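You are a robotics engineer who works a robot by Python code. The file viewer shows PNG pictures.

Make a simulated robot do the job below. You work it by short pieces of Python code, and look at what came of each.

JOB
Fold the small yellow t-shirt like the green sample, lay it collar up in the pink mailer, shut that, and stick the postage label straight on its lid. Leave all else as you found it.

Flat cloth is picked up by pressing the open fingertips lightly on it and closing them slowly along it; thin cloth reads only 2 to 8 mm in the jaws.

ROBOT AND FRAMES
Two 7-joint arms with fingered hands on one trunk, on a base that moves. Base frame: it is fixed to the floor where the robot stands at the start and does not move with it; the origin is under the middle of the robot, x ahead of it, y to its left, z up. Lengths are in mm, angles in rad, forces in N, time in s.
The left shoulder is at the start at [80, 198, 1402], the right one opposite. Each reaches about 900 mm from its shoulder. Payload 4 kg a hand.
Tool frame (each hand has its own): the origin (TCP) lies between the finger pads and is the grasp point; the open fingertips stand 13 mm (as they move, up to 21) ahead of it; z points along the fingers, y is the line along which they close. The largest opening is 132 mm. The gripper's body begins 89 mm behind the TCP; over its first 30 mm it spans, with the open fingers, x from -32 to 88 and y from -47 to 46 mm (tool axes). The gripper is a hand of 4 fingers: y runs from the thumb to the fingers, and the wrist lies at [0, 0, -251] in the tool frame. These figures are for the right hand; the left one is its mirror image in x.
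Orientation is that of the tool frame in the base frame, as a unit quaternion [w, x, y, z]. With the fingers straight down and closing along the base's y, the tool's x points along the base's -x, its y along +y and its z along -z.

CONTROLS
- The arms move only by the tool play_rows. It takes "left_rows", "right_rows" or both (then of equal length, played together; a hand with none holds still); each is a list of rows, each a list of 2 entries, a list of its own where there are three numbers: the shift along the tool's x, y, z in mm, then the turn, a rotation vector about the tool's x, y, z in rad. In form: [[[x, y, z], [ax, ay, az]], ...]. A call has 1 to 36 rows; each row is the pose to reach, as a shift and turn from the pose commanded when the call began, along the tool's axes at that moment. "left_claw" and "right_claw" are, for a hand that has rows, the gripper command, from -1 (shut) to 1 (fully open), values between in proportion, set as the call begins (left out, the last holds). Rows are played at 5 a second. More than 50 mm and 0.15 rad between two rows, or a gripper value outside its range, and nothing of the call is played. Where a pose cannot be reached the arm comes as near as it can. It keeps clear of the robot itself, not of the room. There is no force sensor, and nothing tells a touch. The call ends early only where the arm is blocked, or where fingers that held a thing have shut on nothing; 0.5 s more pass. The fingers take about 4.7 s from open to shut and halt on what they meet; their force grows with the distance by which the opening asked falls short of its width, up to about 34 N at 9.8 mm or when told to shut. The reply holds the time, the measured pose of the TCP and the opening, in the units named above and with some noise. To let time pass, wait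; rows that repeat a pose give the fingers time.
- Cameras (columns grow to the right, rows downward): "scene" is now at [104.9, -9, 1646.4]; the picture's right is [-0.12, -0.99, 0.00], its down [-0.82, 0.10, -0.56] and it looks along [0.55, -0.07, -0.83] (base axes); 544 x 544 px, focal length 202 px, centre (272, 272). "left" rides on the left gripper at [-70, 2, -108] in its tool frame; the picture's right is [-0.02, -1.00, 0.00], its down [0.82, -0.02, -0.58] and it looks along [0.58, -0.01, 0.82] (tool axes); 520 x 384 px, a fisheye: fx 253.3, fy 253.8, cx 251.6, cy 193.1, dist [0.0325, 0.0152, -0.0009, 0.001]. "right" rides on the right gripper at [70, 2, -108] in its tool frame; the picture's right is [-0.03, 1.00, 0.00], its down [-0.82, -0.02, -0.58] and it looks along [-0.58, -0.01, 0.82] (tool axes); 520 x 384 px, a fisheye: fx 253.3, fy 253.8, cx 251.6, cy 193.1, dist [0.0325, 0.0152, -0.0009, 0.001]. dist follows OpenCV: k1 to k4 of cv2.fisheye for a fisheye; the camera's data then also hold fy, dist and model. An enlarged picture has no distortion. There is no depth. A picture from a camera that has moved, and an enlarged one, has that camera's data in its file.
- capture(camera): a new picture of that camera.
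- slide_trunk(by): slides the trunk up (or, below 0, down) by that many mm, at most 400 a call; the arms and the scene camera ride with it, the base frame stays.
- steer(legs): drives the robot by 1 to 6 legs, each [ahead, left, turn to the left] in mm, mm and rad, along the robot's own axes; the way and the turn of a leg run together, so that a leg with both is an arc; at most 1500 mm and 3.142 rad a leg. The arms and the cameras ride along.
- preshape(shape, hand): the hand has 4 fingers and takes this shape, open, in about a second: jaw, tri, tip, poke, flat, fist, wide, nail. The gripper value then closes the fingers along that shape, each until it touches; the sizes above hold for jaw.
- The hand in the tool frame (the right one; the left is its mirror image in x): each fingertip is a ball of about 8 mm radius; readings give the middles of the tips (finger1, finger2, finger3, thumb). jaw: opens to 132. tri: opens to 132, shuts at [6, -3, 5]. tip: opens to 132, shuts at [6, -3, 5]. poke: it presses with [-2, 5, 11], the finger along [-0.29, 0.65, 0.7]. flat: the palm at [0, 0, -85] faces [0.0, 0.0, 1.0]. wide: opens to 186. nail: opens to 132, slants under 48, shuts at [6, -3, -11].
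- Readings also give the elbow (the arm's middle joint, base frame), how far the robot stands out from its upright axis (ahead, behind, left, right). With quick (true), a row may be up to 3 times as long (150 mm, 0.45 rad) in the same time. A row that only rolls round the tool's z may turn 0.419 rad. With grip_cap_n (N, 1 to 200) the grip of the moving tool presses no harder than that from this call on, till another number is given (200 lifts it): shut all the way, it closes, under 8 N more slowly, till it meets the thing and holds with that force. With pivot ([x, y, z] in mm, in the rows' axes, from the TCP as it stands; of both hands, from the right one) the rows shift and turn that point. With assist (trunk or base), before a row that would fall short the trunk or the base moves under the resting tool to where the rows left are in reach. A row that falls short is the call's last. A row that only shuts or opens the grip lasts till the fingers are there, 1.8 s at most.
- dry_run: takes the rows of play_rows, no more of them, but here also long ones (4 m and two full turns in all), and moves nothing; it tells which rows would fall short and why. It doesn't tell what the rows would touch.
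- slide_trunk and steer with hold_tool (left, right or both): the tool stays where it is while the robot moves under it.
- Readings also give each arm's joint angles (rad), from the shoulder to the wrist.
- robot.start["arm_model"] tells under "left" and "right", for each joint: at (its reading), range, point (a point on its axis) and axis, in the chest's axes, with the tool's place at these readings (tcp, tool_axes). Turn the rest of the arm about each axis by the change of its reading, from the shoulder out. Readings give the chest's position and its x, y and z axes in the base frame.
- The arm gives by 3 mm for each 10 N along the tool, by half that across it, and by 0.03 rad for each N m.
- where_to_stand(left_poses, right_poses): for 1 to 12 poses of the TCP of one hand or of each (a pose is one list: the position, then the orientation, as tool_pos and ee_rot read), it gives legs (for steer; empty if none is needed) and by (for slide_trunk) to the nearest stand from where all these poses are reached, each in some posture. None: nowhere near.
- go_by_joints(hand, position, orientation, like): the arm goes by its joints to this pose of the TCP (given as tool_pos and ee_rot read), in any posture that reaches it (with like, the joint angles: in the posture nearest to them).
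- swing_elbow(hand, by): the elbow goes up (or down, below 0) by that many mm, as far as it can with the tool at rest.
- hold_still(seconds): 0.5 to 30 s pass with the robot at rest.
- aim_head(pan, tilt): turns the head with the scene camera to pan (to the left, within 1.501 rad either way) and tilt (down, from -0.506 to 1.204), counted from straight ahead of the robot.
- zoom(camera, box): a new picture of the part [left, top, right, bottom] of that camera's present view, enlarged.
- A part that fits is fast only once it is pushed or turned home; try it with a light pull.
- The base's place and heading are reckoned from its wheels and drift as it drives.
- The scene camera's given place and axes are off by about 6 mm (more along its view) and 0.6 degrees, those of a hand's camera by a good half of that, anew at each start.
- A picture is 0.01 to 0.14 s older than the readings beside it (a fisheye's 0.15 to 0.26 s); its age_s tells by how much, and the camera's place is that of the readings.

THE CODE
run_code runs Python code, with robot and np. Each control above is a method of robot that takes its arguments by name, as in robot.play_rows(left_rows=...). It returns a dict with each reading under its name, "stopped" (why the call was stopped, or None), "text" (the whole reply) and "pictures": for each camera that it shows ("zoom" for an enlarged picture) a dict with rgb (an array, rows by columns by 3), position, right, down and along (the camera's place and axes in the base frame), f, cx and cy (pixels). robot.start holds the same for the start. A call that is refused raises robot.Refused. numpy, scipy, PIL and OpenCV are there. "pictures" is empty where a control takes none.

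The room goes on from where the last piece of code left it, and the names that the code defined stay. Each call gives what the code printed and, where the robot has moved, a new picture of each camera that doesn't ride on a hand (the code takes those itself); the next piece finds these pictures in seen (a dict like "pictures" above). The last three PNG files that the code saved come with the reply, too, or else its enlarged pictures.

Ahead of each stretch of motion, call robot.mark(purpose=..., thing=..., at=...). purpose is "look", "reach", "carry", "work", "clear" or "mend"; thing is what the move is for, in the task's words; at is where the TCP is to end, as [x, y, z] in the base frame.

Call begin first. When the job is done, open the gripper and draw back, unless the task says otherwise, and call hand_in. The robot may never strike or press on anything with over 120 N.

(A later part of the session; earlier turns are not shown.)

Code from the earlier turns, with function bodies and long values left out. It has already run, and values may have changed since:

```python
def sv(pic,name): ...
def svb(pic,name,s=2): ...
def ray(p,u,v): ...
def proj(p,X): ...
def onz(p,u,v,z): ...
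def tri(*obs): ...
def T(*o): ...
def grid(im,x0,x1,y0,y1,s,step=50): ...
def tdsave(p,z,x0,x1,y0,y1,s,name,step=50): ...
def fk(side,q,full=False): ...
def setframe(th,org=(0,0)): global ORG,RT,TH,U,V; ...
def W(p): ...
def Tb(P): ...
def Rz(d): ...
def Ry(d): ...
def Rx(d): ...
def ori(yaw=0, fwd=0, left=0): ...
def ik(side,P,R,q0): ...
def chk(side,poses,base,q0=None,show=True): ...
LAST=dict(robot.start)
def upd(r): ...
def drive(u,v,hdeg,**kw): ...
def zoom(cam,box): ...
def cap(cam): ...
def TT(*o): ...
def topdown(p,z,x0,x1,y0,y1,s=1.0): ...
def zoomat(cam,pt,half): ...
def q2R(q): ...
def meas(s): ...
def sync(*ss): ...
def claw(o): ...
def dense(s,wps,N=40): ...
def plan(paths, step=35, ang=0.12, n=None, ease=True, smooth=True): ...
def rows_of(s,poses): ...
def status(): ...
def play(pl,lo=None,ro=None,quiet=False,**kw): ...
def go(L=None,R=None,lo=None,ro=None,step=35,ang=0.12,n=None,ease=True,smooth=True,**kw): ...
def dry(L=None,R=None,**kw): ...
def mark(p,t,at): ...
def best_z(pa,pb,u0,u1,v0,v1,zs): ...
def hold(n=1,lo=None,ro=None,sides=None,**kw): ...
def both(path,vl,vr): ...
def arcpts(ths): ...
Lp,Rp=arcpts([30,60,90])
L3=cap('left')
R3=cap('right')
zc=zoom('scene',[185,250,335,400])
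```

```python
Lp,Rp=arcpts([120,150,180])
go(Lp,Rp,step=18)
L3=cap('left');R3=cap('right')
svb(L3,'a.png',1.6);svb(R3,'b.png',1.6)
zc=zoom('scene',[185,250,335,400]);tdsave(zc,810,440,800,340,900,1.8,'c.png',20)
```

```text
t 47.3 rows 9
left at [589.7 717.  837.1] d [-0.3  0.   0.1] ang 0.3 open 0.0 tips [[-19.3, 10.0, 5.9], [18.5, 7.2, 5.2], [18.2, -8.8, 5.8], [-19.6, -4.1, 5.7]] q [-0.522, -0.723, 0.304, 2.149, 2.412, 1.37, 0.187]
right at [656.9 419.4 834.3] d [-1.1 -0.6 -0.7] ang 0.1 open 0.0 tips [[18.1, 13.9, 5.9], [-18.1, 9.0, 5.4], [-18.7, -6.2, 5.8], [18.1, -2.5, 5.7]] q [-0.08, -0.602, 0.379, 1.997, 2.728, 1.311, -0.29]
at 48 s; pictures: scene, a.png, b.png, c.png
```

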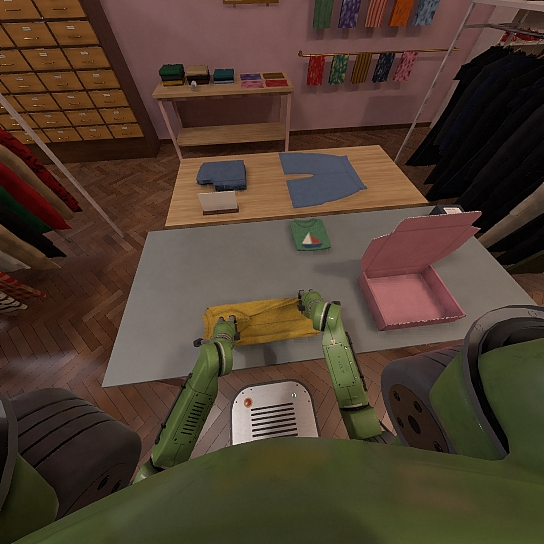

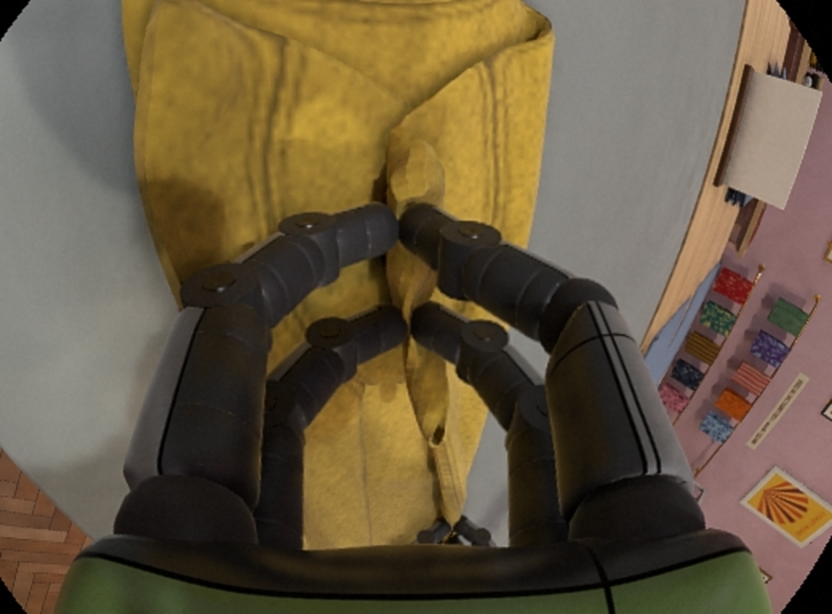

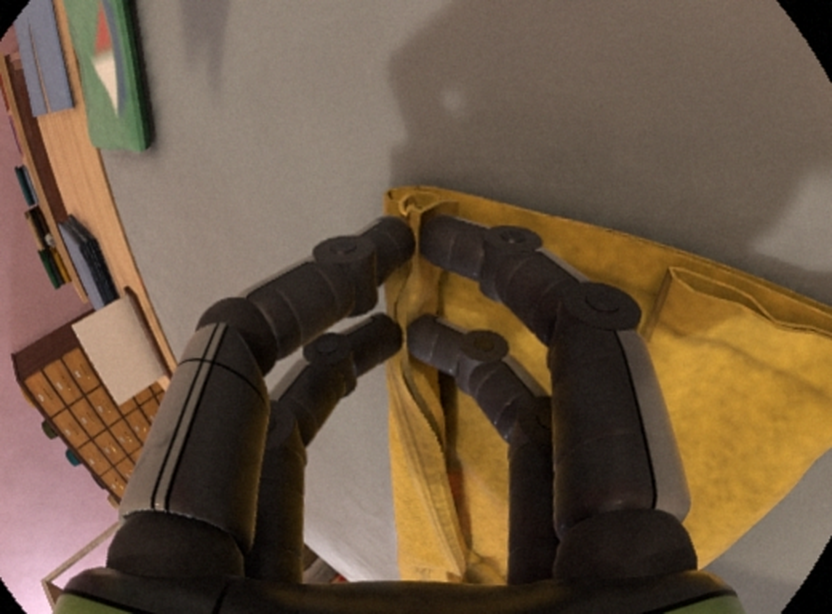

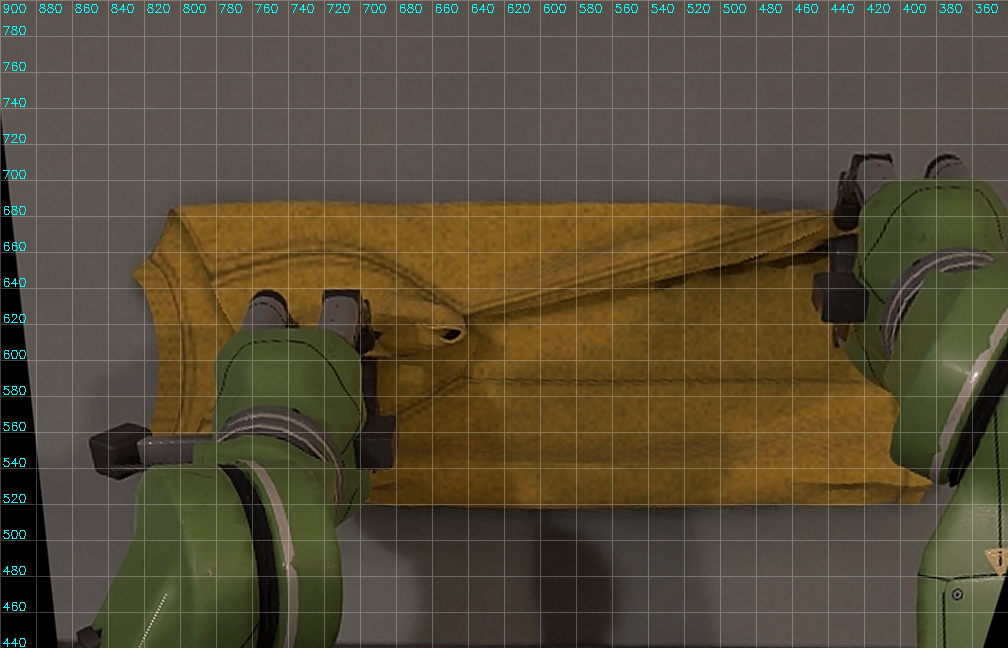

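```python
mark('clear','yellow t-shirt',[575,717,842])
go([((574,717,840),ori(90,28))],[((642,420,835),ori(90,28))],lo=34,ro=34,n=7,ease=False)
L3=cap('left');R3=cap('right')
svb(L3,'a.png',1.6);svb(R3,'b.png',1.6)
zc=zoom('scene',[185,250,335,400]);tdsave(zc,810,440,800,340,900,1.8,'c.png',20)
```

```text
t 50.0 rows 7
left at [574.1 716.7 840. ] d [ 0.1 -0.3  0. ] ang 0.2 open 34.3 tips [[-17.4, 25.0, 5.6], [18.7, 25.2, 5.2], [18.1, -24.5, 4.6], [-19.1, -25.1, 4.8]] q [-0.473, -0.709, 0.401, 2.138, 2.412, 1.669, -0.035]
right at [640.7 420.1 834.5] d [-1.3  0.1 -0.5] ang 0.1 open 35.1 tips [[18.5, 24.1, 4.9], [-17.8, 26.3, 5.4], [-17.7, -25.2, 4.4], [17.7, -25.7, 4.8]] q [-0.077, -0.578, 0.471, 1.963, 2.621, 1.635, -0.424]
at 50 s; pictures: scene, a.png, b.png, c.png
```

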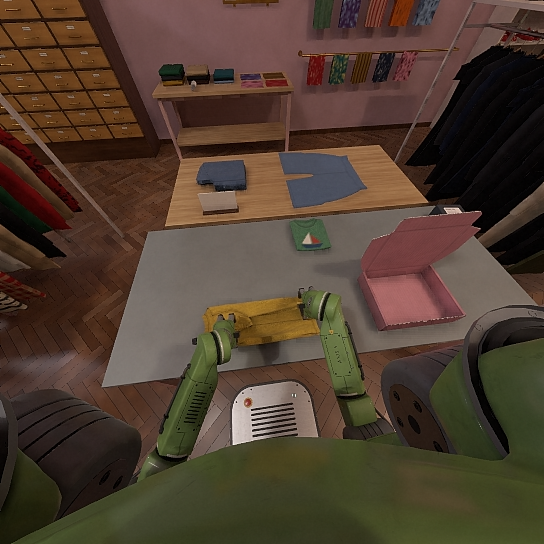

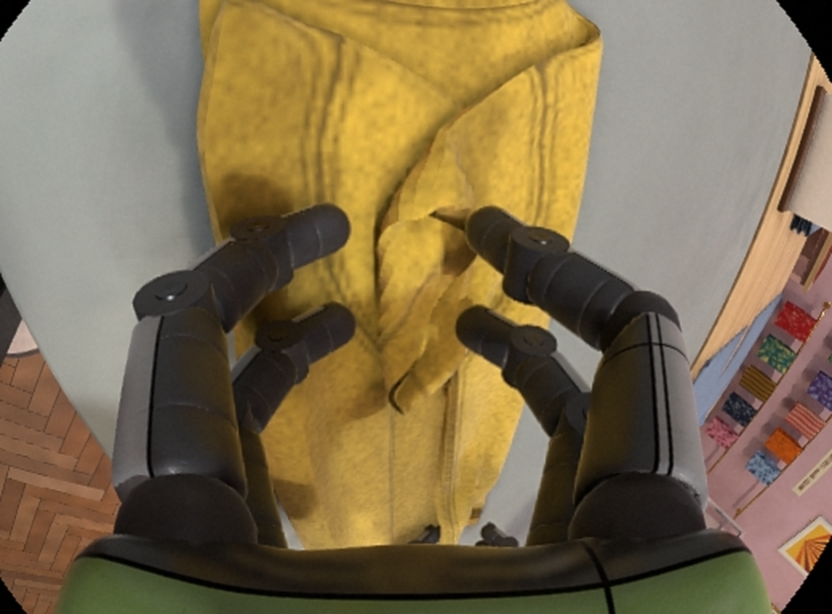

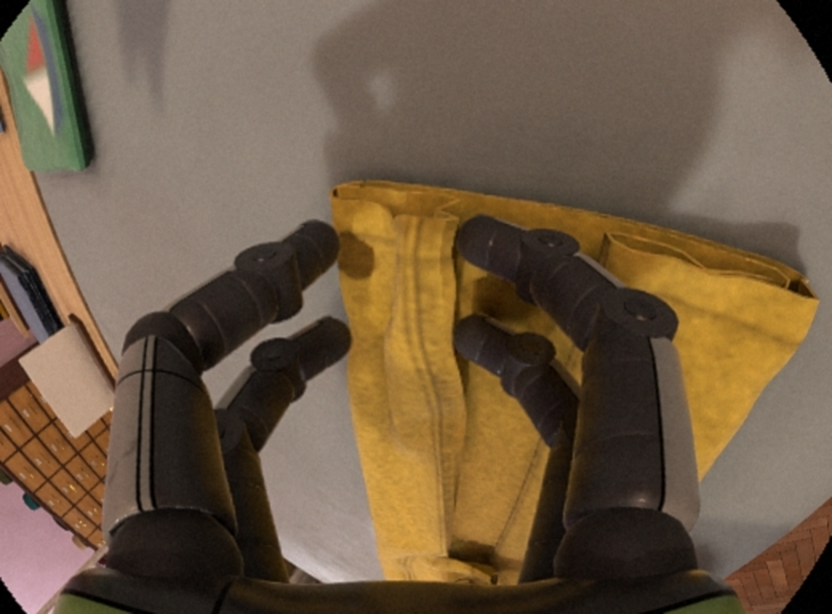

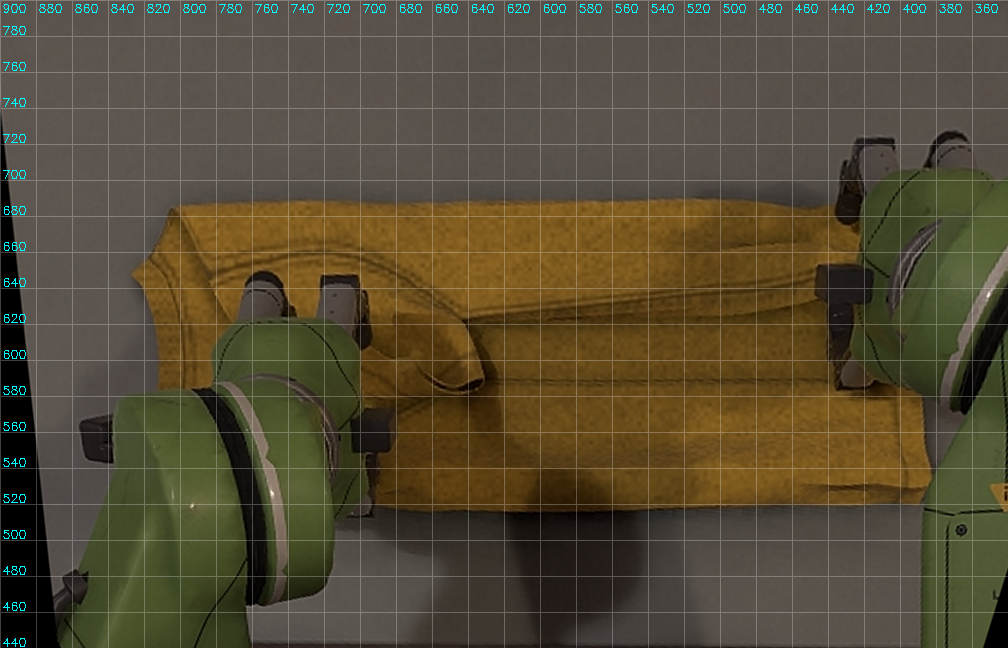

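```python
zl=zoom('left',[190,70,350,280]);svb(zl,'a.png',1.8)
zr=zoom('right',[200,300,340,384]);svb(zr,'b.png',1.6)
svb(zoom('scene',[215,295,265,345]),'c.png',1.5)
```

```text
at 50 s; pictures: a.png, b.png, c.png
```

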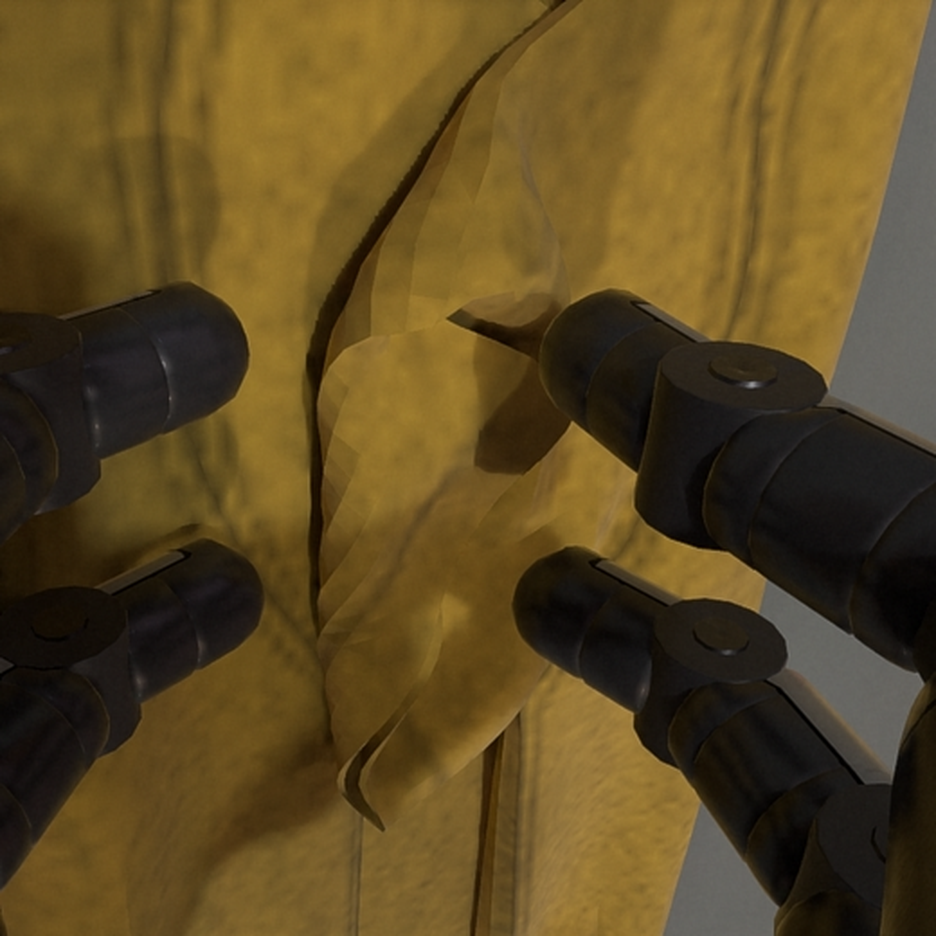

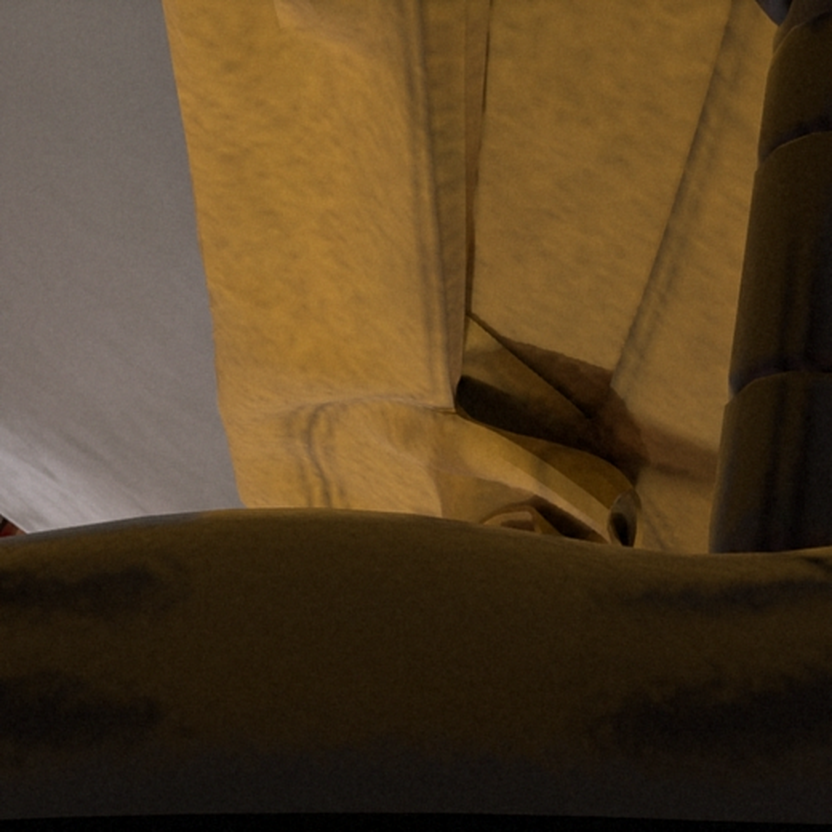

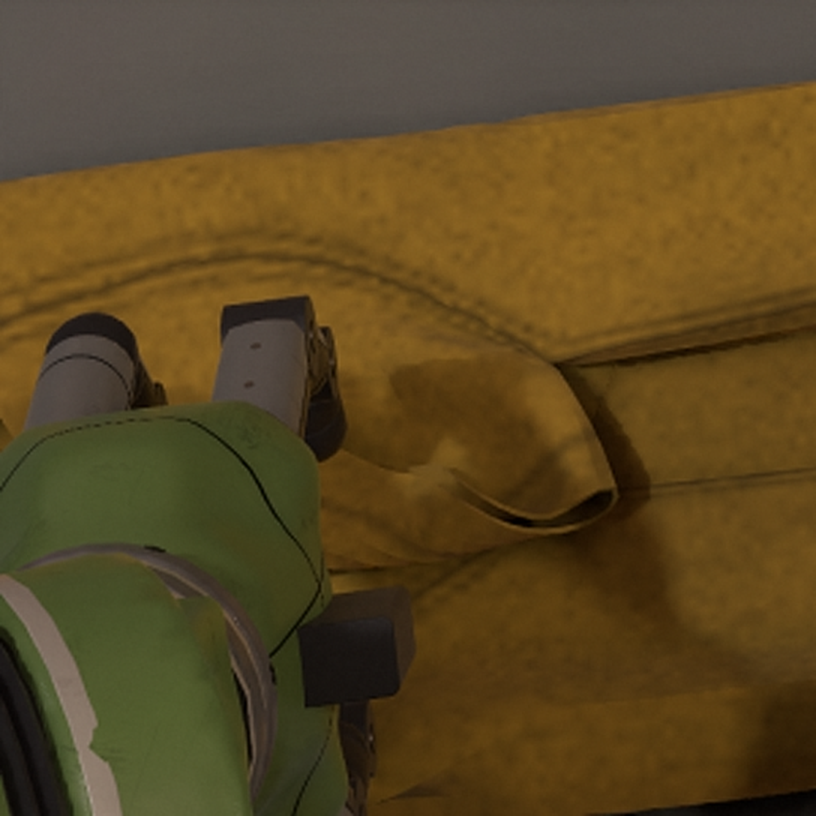

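```python
mark('work','yellow t-shirt',[530,717,850])
go([((592,712,846),ori(90,8)),((597,712,835),ori(90,0)),((560,712,834),ori(90,0)),((530,712,837),ori(90,0)),((520,716,885),ori(90,0))],
   [((632,420,843),ori(90,22)),((628,420,855),ori(90,18)),((624,420,870),ori(90,14)),((620,420,885),ori(90,10)),((620,420,900),ori(90,8))],step=14)
L3=cap('left');R3=cap('right')
svb(L3,'a.png',1.6);svb(R3,'b.png',1.6)
zc=zoom('scene',[185,250,335,400]);tdsave(zc,810,440,800,340,900,1.8,'c.png',20)
```

```text
t 53.5 rows 15
left at [520.2 715.5 885.3] d [ 0.2 -0.5  0.3] ang 0.2 open 34.3 tips [[-17.4, 25.0, 5.6], [18.7, 25.2, 5.2], [18.1, -24.5, 4.6], [-19.1, -25.1, 4.8]] q [-0.351, -0.791, 0.965, 1.834, 2.004, 2.688, -0.782]
right at [619.7 419.8 899.4] d [-0.3 -0.2 -0.6] ang 0.1 open 35.1 tips [[18.5, 24.1, 4.9], [-17.8, 26.3, 5.4], [-17.7, -25.2, 4.4], [17.7, -25.7, 4.8]] q [-0.063, -0.557, 0.935, 1.702, 2.131, 2.524, -0.949]
at 54 s; pictures: scene, a.png, b.png, c.png
```

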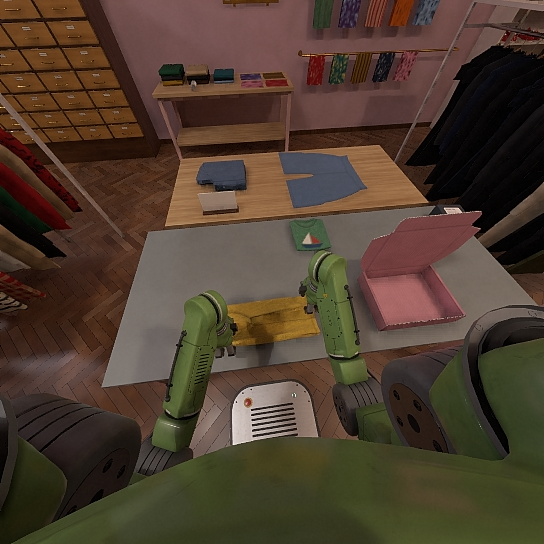

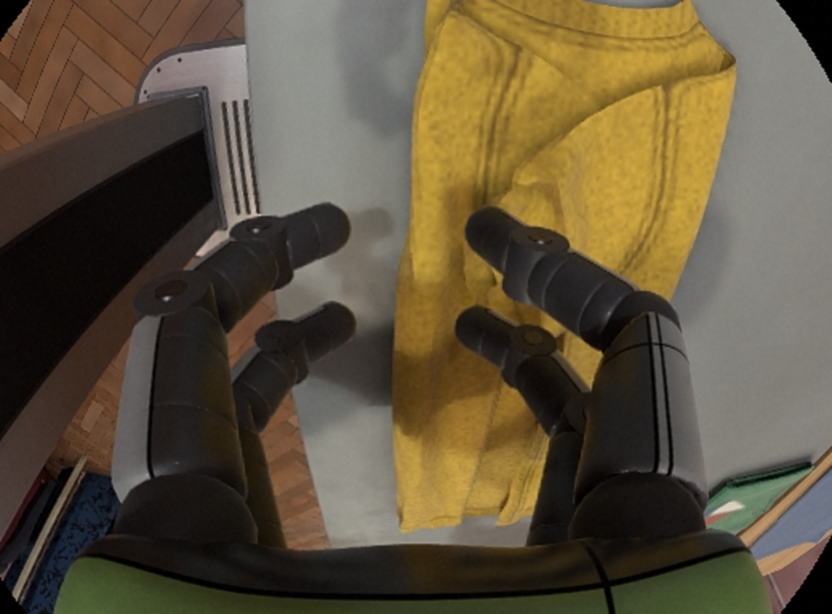

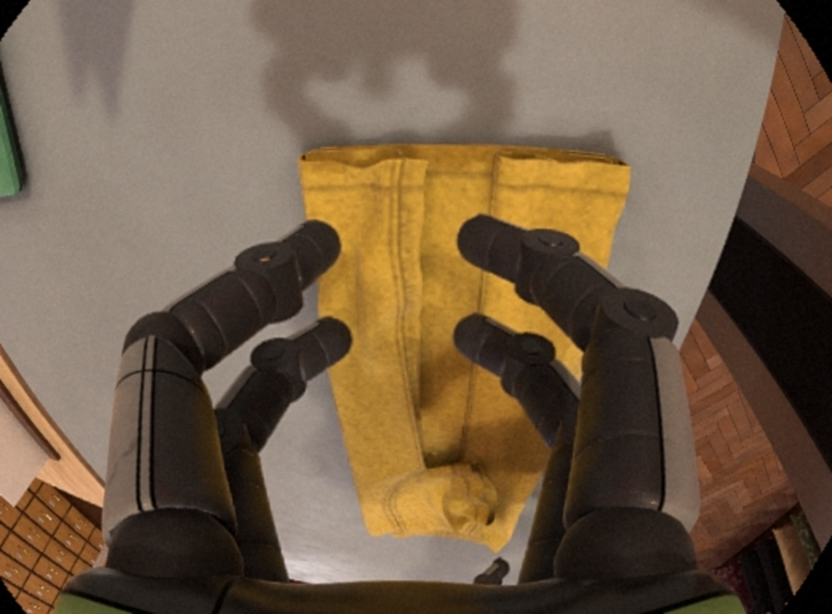

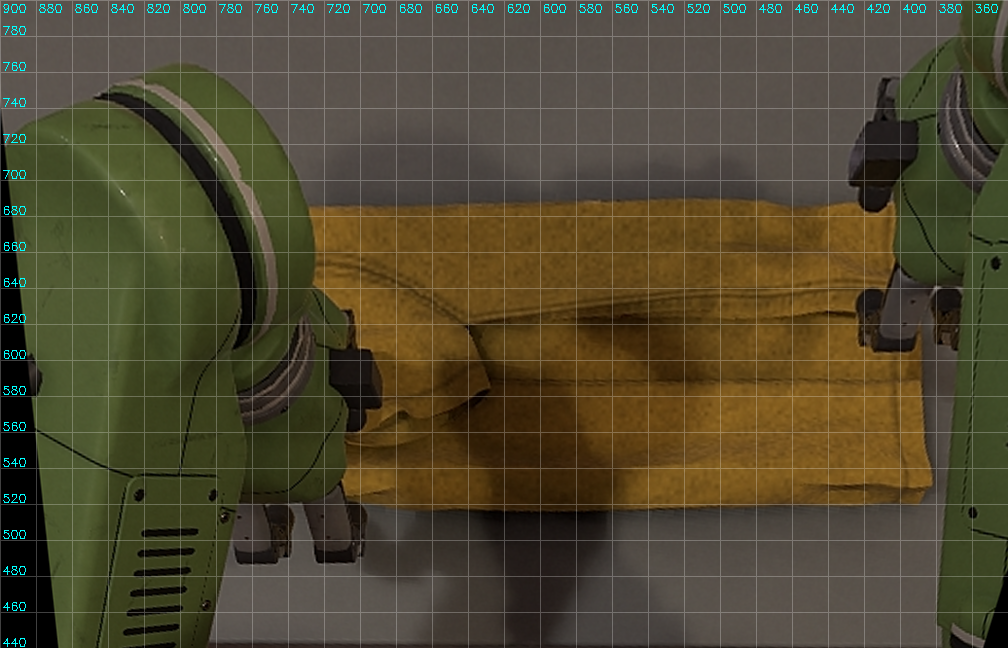

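```python
def segd(a,b,c,d):
    t=np.linspace(0,1,15)[:,None]; A=a+(b-a)*t; B=c+(d-c)*t
    return np.linalg.norm(A[:,None]-B[None],axis=2).min()
def caps(side,q):
    P,R,pts=fk(side,q,True); z=R[:,2]; sx=1 if side=='right' else -1
    return [(pts[1],pts[2],65),(pts[2],pts[3],62),(pts[3],pts[4],55),(pts[4],pts[5],42),(pts[5],pts[5]+z*70,52),(pts[5]+z*70,P-z*100,42),(P-z*100,P-z*20,30),(P-z*115,P-z*115+sx*R[:,0]*80,15)]
def clear(ql,qr):
    return min(segd(a,b,c,d)-r-s for a,b,r in caps('left',ql) for c,d,s in caps('right',qr))
def evalb(seq,base,show=False):
    bu,bv,bh,cz=base; ql=np.array(LAST['left_joint angles']); qr=np.array(LAST['right_joint angles']); me=0;mc=1e9
    for (pl_,Rl),(pr_,Rr) in seq:
        ql,e1,a1=ik('left',Rz(-bh)@(np.array(pl_,float)-[bu,bv,cz]),Rz(-bh)@Rl,ql)
        qr,e2,a2=ik('right',Rz(-bh)@(np.array(pr_,float)-[bu,bv,cz]),Rz(-bh)@Rr,qr)
        c=clear(ql,qr); me=max(me,e1+a1,e2+a2); mc=min(mc,c)
        if show: print(np.array(pl_),np.array(pr_),'err %.0f %.0f clear %.0f'%(e1+a1,e2+a2,c),' '.join('%.2f'%x for x in ql),'|',' '.join('%.2f'%x for x in qr))
    return me,mc
def seq3(lf=10,rf=-8,ll=15,rl=35,lf2=25):
    return [(((548,790,860),ori(135,lf)),((657,790,860),ori(135,rf))),
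      (((548,790,815),ori(180,lf)),((657,790,815),ori(180,rf))),
      (((548,720,900),ori(180,15,ll*.2)),((657,720,900),ori(180,rf,rl*.2))),
      (((548,610,970),ori(180,lf2,ll*.5)),((657,610,970),ori(180,rf,rl*.5))),
      (((548,500,910),ori(180,lf2,ll*.8)),((657,500,910),ori(180,rf,rl*.8))),
      (((548,405,840),ori(180,lf2,ll)),((657,405,840),ori(180,rf,rl)))]
for base in [(212,599,0,1322),(212,520,0,1322),(212,480,15,1322),(200,450,30,1322),(200,500,30,1322),(200,400,40,1322),(170,450,35,1322),(200,450,30,1260)]:
    print(base,[np.round(evalb(seq3(ll=ll,lf2=lf2),base)) for ll,lf2 in((0,10),(0,25),(20,10),(20,25))])
```

```text
(212, 599, 0, 1322) [array([  0., -31.]), array([  0., -56.]), array([  0., -92.]), array([  0., -90.])]
(212, 520, 0, 1322) [array([12.,  8.]), array([12., -1.]), array([ 12., -58.]), array([ 12., -74.])]
(212, 480, 15, 1322) [array([ 1., 12.]), array([1., 4.]), array([  1., -53.]), array([  1., -67.])]
(200, 450, 30, 1322) [array([0., 4.]), array([ 0., -6.]), array([  0., -61.]), array([  0., -78.])]
(200, 500, 30, 1322) [array([  0., -27.]), array([  0., -50.]), array([  0., -88.]), array([  0., -99.])]
(200, 400, 40, 1322) [array([ 0., 14.]), array([0., 6.]), array([  0., -51.]), array([  0., -65.])]
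(170, 450, 35, 1322) [array([ 0., -3.]), array([  0., -17.]), array([  0., -68.]), array([  0., -87.])]
(200, 450, 30, 1260) [array([0., 5.]), array([ 0., -5.]), array([  0., -55.]), array([  0., -69.])]
at 54 s; pictures: none, as the robot has not moved
```

```python
def seq3(lf=10,rf=-8,ll=0,rl=35,lf2=15,rf2=-20):
    return [(((548,790,860),ori(135,lf)),((657,790,860),ori(135,rf))),
      (((548,790,815),ori(180,lf)),((657,790,815),ori(180,rf))),
      (((548,720,900),ori(180,lf,ll*.2)),((657,720,900),ori(180,rf,rl*.3))),
      (((548,610,970),ori(180,lf2,ll*.5)),((657,610,970),ori(180,(rf+rf2)/2,rl*.7))),
      (((548,500,910),ori(180,lf2,ll*.8)),((657,500,910),ori(180,rf2,rl))),
      (((548,405,840),ori(180,lf2,ll)),((657,405,840),ori(180,rf2,rl)))]
for base,kw in [((212,599,0,1322),dict(ll=-15,lf2=10,rl=40)),((212,599,0,1322),dict(ll=0,lf2=10,rl=45,rf2=-15)),((230,500,10,1322),dict(ll=0,lf2=10,rl=40,rf2=-12)),((240,480,10,1300),dict(ll=8,lf2=10,rl=42,rf2=-15)),((230,440,25,1322),dict(ll=8,lf2=10,rl=42,rf2=-15))]:
    print(base,kw); evalb(seq3(**kw),base,True)
```

```text
(212, 599, 0, 1322) {'ll': -15, 'lf2': 10, 'rl': 40}
[548 790 860] [657 790 860] err 0 0 clear 34 -0.03 -0.70 0.63 2.03 2.33 2.25 0.01 | -0.77 0.61 0.31 0.77 2.44 2.23 -0.80
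[548 790 815] [657 790 815] err 0 0 clear 36 -0.03 -0.62 0.45 2.02 2.44 2.06 0.91 | -0.77 0.65 0.23 0.66 2.57 2.01 -1.47
[548 720 900] [657 720 900] err 0 0 clear 55 -0.29 -0.69 0.76 2.02 2.19 2.45 0.92 | -0.59 0.17 0.71 1.02 2.48 2.43 -1.84
[548 610 970] [657 610 970] err 0 0 clear 58 -0.63 -0.66 1.10 1.80 1.96 2.74 1.03 | -0.22 -0.14 1.19 0.90 2.52 2.78 -2.38
[548 500 910] [657 500 910] err 0 0 clear 54 -0.85 -0.34 0.75 1.70 2.28 2.34 1.58 | 0.12 -0.10 1.17 0.57 2.58 2.81 -2.87
[548 405 840] [657 405 840] err 0 0 clear 21 -0.99 -0.08 0.51 1.46 2.52 1.92 1.97 | 0.32 0.09 1.02 0.27 2.65 2.54 -2.98
(212, 599, 0, 1322) {'ll': 0, 'lf2': 10, 'rl': 45, 'rf2': -15}
[548 790 860] [657 790 860] err 0 0 clear 34 -0.03 -0.70 0.63 2.03 2.33 2.25 0.01 | -0.77 0.61 0.31 0.77 2.44 2.23 -0.80
[548 790 815] [657 790 815] err 0 0 clear 36 -0.03 -0.62 0.45 2.02 2.44 2.06 0.91 | -0.77 0.65 0.23 0.66 2.57 2.01 -1.47
[548 720 900] [657 720 900] err 0 0 clear 52 -0.34 -0.70 0.79 1.99 2.12 2.47 0.93 | -0.58 0.16 0.70 1.05 2.51 2.42 -1.84
[548 610 970] [657 610 970] err 0 0 clear 57 -0.72 -0.71 1.29 1.60 1.79 2.79 1.00 | -0.19 -0.14 1.07 1.08 2.60 2.75 -2.34
[548 500 910] [657 500 910] err 0 0 clear 31 -0.95 -0.29 0.91 1.44 1.96 2.56 1.43 | 0.17 -0.14 1.03 0.81 2.69 2.79 -2.83
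[548 405 840] [657 405 840] err 0 0 clear -27 -1.07 0.07 0.57 1.19 2.22 2.18 1.85 | 0.37 0.03 1.04 0.31 2.77 2.50 -2.98
(230, 500, 10, 1322) {'ll': 0, 'lf2': 10, 'rl': 40, 'rf2': -12}
[548 790 860] [657 790 860] err 0 0 clear 55 0.17 -0.62 0.70 1.90 2.38 2.28 -0.36 | -0.76 0.82 0.14 0.62 2.56 2.05 -0.54
[548 790 815] [657 790 815] err 0 0 clear 55 0.17 -0.55 0.51 1.90 2.49 2.09 0.53 | -0.76 0.94 -0.01 0.46 2.70 1.78 -1.21
[548 720 900] [657 720 900] err 0 0 clear 55 -0.12 -0.69 0.80 1.97 2.20 2.46 0.57 | -0.61 0.27 0.58 1.06 2.52 2.35 -1.60
[548 610 970] [657 610 970] err 0 0 clear 56 -0.58 -0.80 1.24 1.76 1.86 2.76 0.73 | -0.28 -0.14 0.91 1.35 2.60 2.65 -2.00
[548 500 910] [657 500 910] err 0 0 clear 57 -0.91 -0.46 0.90 1.66 1.97 2.58 1.20 | 0.11 -0.30 0.83 1.36 2.84 2.62 -2.37
[548 405 840] [657 405 840] err 0 0 clear 11 -1.10 -0.15 0.61 1.45 2.19 2.26 1.64 | 0.37 -0.29 0.80 1.16 2.74 2.62 -2.74
(240, 480, 10, 1300) {'ll': 8, 'lf2': 10, 'rl': 42, 'rf2': -15}
[548 790 860] [657 790 860] err 0 0 clear 55 0.26 -0.64 0.75 1.92 2.31 2.40 -0.53 | -0.79 0.88 0.12 0.60 2.55 2.08 -0.52
[548 790 815] [657 790 815] err 0 0 clear 55 0.26 -0.55 0.54 1.95 2.43 2.21 0.37 | -0.79 1.00 -0.02 0.44 2.69 1.81 -1.19
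[548 720 900] [657 720 900] err 0 0 clear 55 -0.06 -0.75 0.88 1.99 2.10 2.56 0.42 | -0.65 0.29 0.61 1.05 2.50 2.39 -1.58
[548 610 970] [657 610 970] err 0 0 clear 57 -0.58 -0.95 1.41 1.73 1.72 2.84 0.62 | -0.32 -0.12 0.95 1.33 2.60 2.70 -1.97
[548 500 910] [657 500 910] err 0 0 clear 58 -0.95 -0.56 1.10 1.57 1.68 2.80 0.99 | 0.07 -0.30 0.88 1.34 2.83 2.70 -2.38
[548 405 840] [657 405 840] err 0 0 clear -1 -1.14 -0.17 0.72 1.39 1.90 2.52 1.43 | 0.33 -0.33 0.91 1.11 2.70 2.73 -2.78
(230, 440, 25, 1322) {'ll': 8, 'lf2': 10, 'rl': 42, 'rf2': -15}
[548 790 860] [657 790 860] err 0 0 clear 55 0.01 -0.39 0.71 1.66 2.38 2.30 -0.48 | -0.58 0.79 0.16 0.65 2.57 2.06 -0.46
[548 790 815] [657 790 815] err 0 0 clear 55 0.01 -0.33 0.53 1.67 2.49 2.12 0.41 | -0.58 0.89 0.03 0.50 2.69 1.81 -1.13
[548 720 900] [657 720 900] err 0 0 clear 55 -0.23 -0.49 0.82 1.76 2.19 2.47 0.40 | -0.44 0.22 0.59 1.12 2.53 2.34 -1.49
[548 610 970] [657 610 970] err 0 0 clear 57 -0.64 -0.64 1.24 1.60 1.83 2.75 0.52 | -0.11 -0.19 0.86 1.48 2.66 2.62 -1.87
[548 500 910] [657 500 910] err 0 0 clear 58 -1.00 -0.39 0.92 1.54 1.87 2.60 0.97 | 0.31 -0.28 0.60 1.62 2.84 2.69 -2.33
[548 405 840] [657 405 840] err 0 0 clear -1 -1.21 -0.09 0.62 1.35 2.05 2.33 1.41 | 0.59 -0.33 0.66 1.37 2.67 2.76 -2.80
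at 54 s; pictures: none, as the robot has not moved
```

```python
Lp=[((535,760,880),ori(135,6)),((548,790,850),ori(180,9))]
Rp=[((665,620,890),ori(135,-4)),((657,785,850),ori(180,-7))]
Lf=[((548,790,816),ori(180,9)),((548,720,900),ori(180,10,-3)),((548,610,970),ori(180,10,-8)),((548,500,910),ori(180,10,-12)),((548,405,840),ori(180,10,-15))]
Rf=[((657,785,816),ori(180,-7)),((657,720,900),ori(180,-8,10)),((657,610,970),ori(180,-10,25)),((657,500,910),ori(178,-13,35)),((657,405,840),ori(175,-14,38))]
evalb(list(zip(Lp+Lf,Rp+Rf)),(212,599,-0.8,1322),True)
dry(Lp+Lf,Rp+Rf)
```

```text
[535 760 880] [665 620 890] err 0 0 clear 110 -0.15 -0.68 0.67 2.05 2.12 2.52 -0.06 | -0.52 0.00 0.86 1.05 2.12 2.60 -1.33
[548 790 850] [657 785 850] err 0 0 clear 32 -0.01 -0.58 0.45 2.11 2.30 2.30 0.76 | -0.78 0.56 0.41 0.67 2.48 2.15 -1.54
[548 790 816] [657 785 816] err 0 0 clear 34 -0.01 -0.56 0.36 2.07 2.41 2.12 0.86 | -0.78 0.61 0.30 0.64 2.56 2.00 -1.46
[548 720 900] [657 720 900] err 0 0 clear 51 -0.27 -0.64 0.66 2.09 2.15 2.51 0.87 | -0.61 0.17 0.78 0.91 2.46 2.40 -1.82
[548 610 970] [657 610 970] err 0 0 clear 56 -0.61 -0.63 1.05 1.85 1.92 2.79 0.98 | -0.26 -0.18 1.21 0.97 2.51 2.70 -2.29
[548 500 910] [657 500 910] err 0 0 clear 51 -0.84 -0.31 0.68 1.76 2.25 2.37 1.56 | 0.08 -0.21 1.15 0.83 2.63 2.70 -2.64
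[548 405 840] [657 405 840] err 0 0 clear 21 -0.98 -0.05 0.45 1.51 2.50 1.94 1.96 | 0.31 -0.03 0.94 0.62 2.64 2.60 -2.85
33 every row is in reach
left fingertips at the last pose, as now bent (base frame): [[605.0, 242.0, 839.0], [640.0, 236.0, 845.0], [651.0, 283.0, 832.0], [616.0, 290.0, 825.0]]
right fingertips at the last pose, as now bent (base frame): [[743.0, 220.0, 817.0], [708.0, 225.0, 825.0], [722.0, 263.0, 855.0], [756.0, 258.0, 846.0]]
at 54 s; pictures: scene
```

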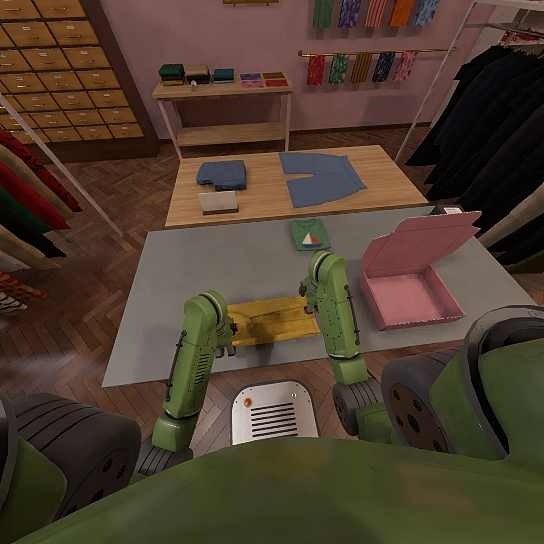

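```python
mark('reach','yellow t-shirt',[548,790,816])
go(Lp,Rp,lo=36,ro=36,step=32)
L3=cap('left');R3=cap('right')
tdsave(L3,810,470,730,660,900,3,'a.png',20); tdsave(R3,810,470,730,660,900,3,'b.png',20)
svb(L3,'c.png',1.6)
```

```text
t 57.7 rows 16
left at [547.5 790.4 849.7] d [-0.5  0.4 -0.3] ang 0.3 open 35.9 tips [[-18.3, 25.9, 5.2], [18.0, 26.2, 4.8], [18.1, -25.1, 4.5], [-19.1, -26.3, 4.5]] q [-0.037, -0.511, 0.316, 2.217, 2.243, 2.375, 0.717]
right at [655.9 785.1 848.9] d [-1.1  0.1 -1.1] ang 0.3 open 36.5 tips [[18.4, 26.4, 4.9], [-17.8, 26.3, 5.4], [-17.5, -25.7, 5.8], [18.5, -25.6, 5.0]] q [-0.778, 0.485, 0.506, 0.674, 2.463, 2.182, -1.55]
at 58 s; pictures: scene, a.png, b.png, c.png
```

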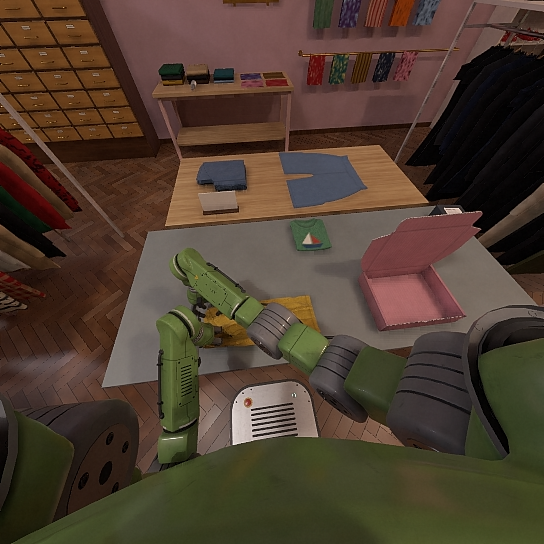

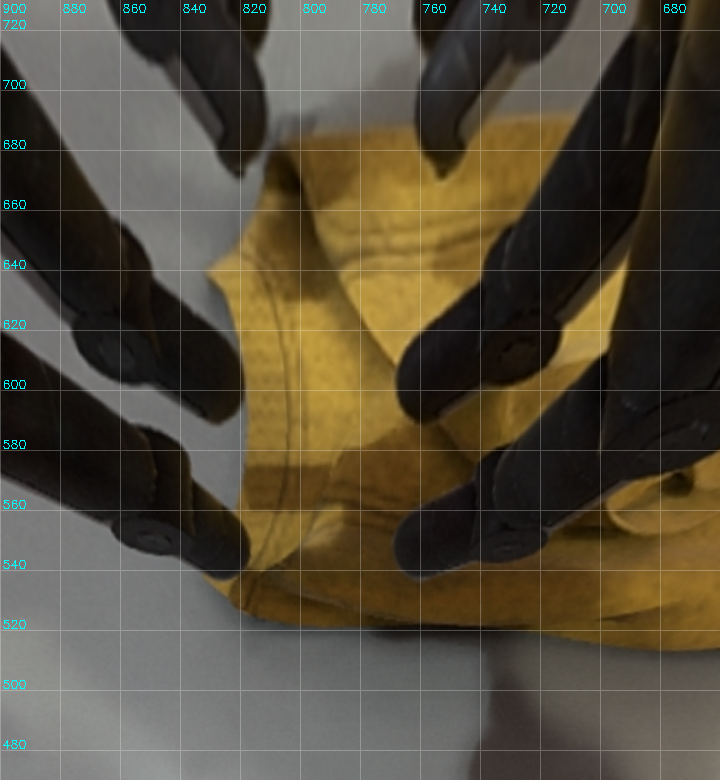

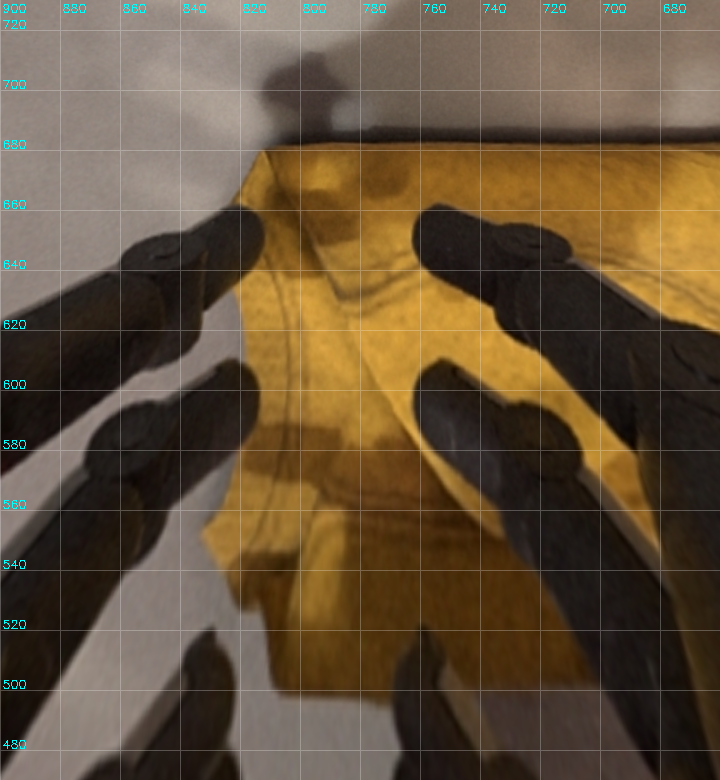

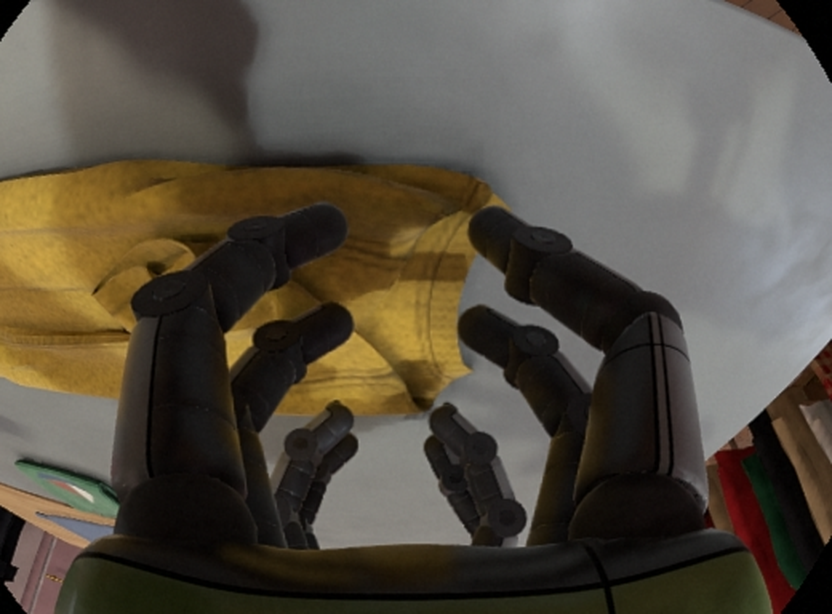

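```python
go([((551,793,817.3),ori(180,7))],[((653,789,817),ori(180,-6))],step=12)
mark('work','yellow t-shirt',[551,410,840])
hold(1,lo=0,ro=0)
L3=cap('left');R3=cap('right')
svb(L3,'a.png',1.8);svb(R3,'b.png',1.8)
zc=zoom('scene',[185,250,335,400]);tdsave(zc,810,440,800,340,900,1.8,'c.png',20)
```

```text
t 59.0 rows 4
left at [550.8 791.8 819.2] d [-0.2 -1.2  1.9] ang 0.4 open 36.2 tips [[-17.9, 26.0, 4.6], [18.0, 26.2, 4.8], [18.1, -25.1, 4.5], [-19.1, -26.3, 4.5]] q [-0.017, -0.463, 0.251, 2.143, 2.318, 2.279, 0.768]
right at [652.1 788.3 819. ] d [-0.9 -0.7  2. ] ang 0.2 open 36.7 tips [[18.4, 26.4, 4.9], [-17.8, 26.3, 5.4], [-17.5, -25.7, 5.8], [18.5, -25.6, 5.0]] q [-0.794, 0.508, 0.415, 0.672, 2.525, 2.053, -1.475]
t 61.7 rows 1
left at [551.1 792.5 818.4] d [ 0.1 -0.5  1.1] ang 0.2 open 0.0 tips [[-17.8, 19.6, 3.0], [18.0, 3.7, 6.8], [18.1, -3.6, 7.2], [-19.1, 2.6, 3.9]] q [-0.019, -0.463, 0.25, 2.143, 2.318, 2.274, 0.773]
right at [651.9 789.4 818.2] d [-1.1  0.4  1.2] ang 0.2 open 0.0 tips [[17.9, 13.9, 3.8], [-18.1, 4.6, 6.3], [-18.5, -4.3, 6.5], [17.6, -1.6, 3.1]] q [-0.796, 0.506, 0.415, 0.672, 2.525, 2.051, -1.471]
at 62 s; pictures: scene, a.png, b.png, c.png
```

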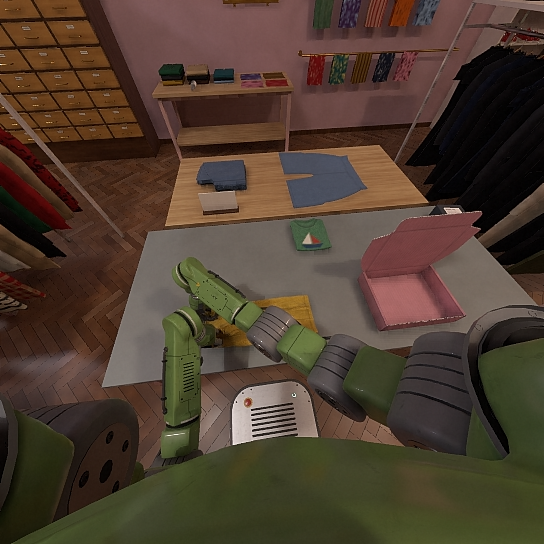

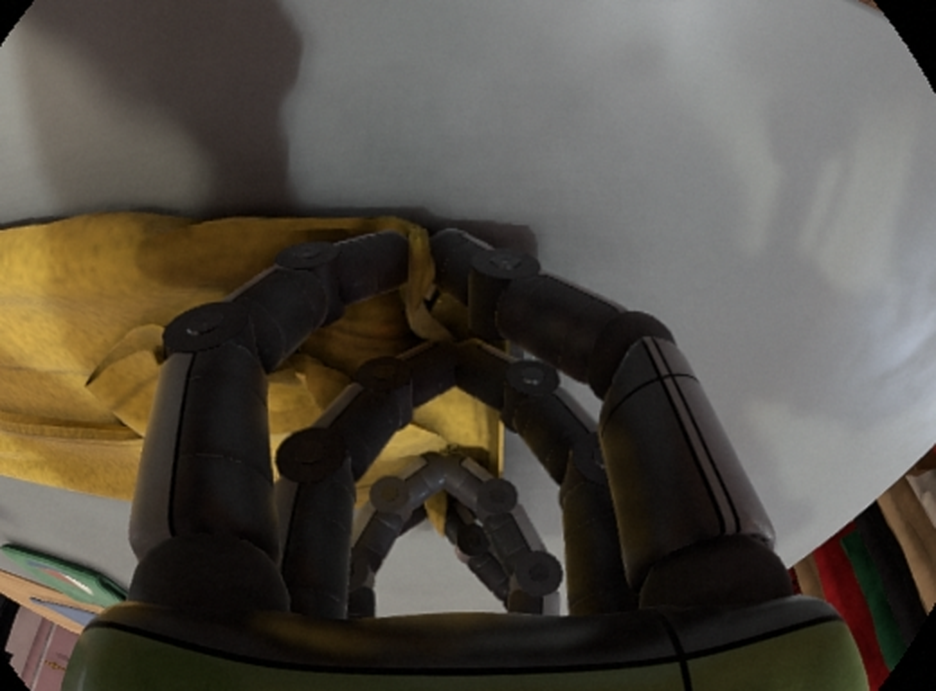

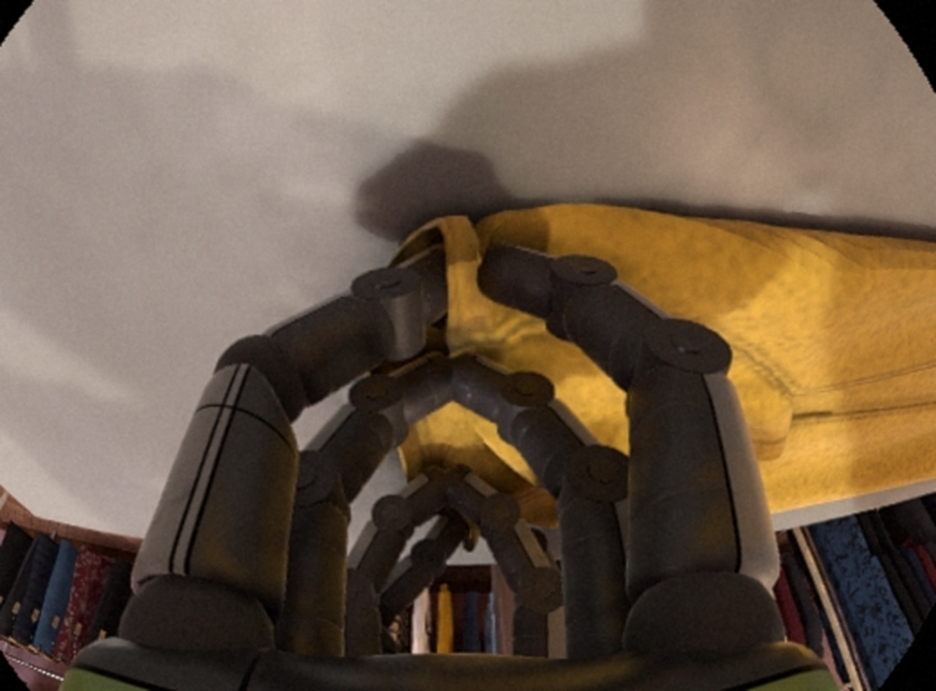

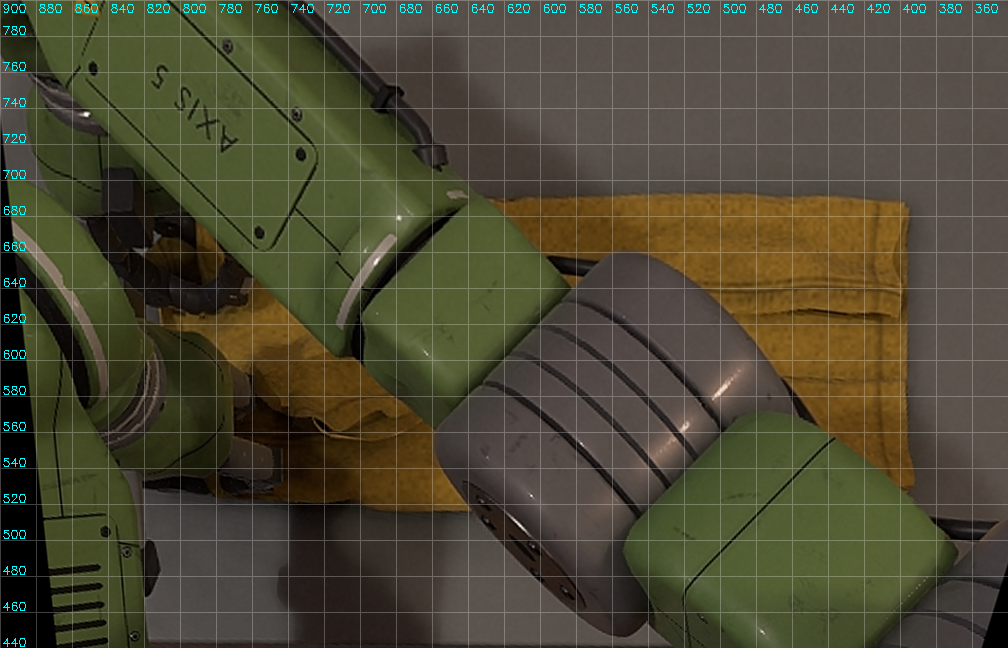

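```python
Lf=[((551,778,842),ori(180,8)),((551,715,905),ori(180,10,-3)),((551,612,962),ori(180,10,-7))]
Rf=[((653,775,842),ori(180,-6,2)),((653,713,905),ori(180,-8,10)),((653,610,962),ori(180,-9,22))]
go(Lf,Rf,step=22)
L3=cap('left');R3=cap('right')
svb(L3,'a.png',1.6);svb(R3,'b.png',1.6)
zc=zoom('scene',[185,250,335,400]);svb(zc,'c.png',1.6)
```

```text
t 65.4 rows 13
left at [550.3 611.2 962.5] d [-0.7 -0.8  0.5] ang 0.2 open 0.0 tips [[-17.8, 19.6, 3.0], [18.0, 3.7, 6.8], [18.1, -3.6, 7.2], [-19.1, 2.6, 3.9]] q [-0.637, -0.597, 1.007, 1.866, 1.82, 2.88, 0.906]
right at [651.9 609.  961. ] d [-1.1 -1.  -1. ] ang 0.3 open 0.0 tips [[17.9, 13.9, 3.8], [-18.1, 4.6, 6.3], [-18.5, -4.3, 6.5], [17.4, -2.6, 4.5]] q [-0.284, -0.241, 1.244, 1.009, 2.423, 2.733, -2.3]
at 65 s; pictures: scene, a.png, b.png, c.png
```

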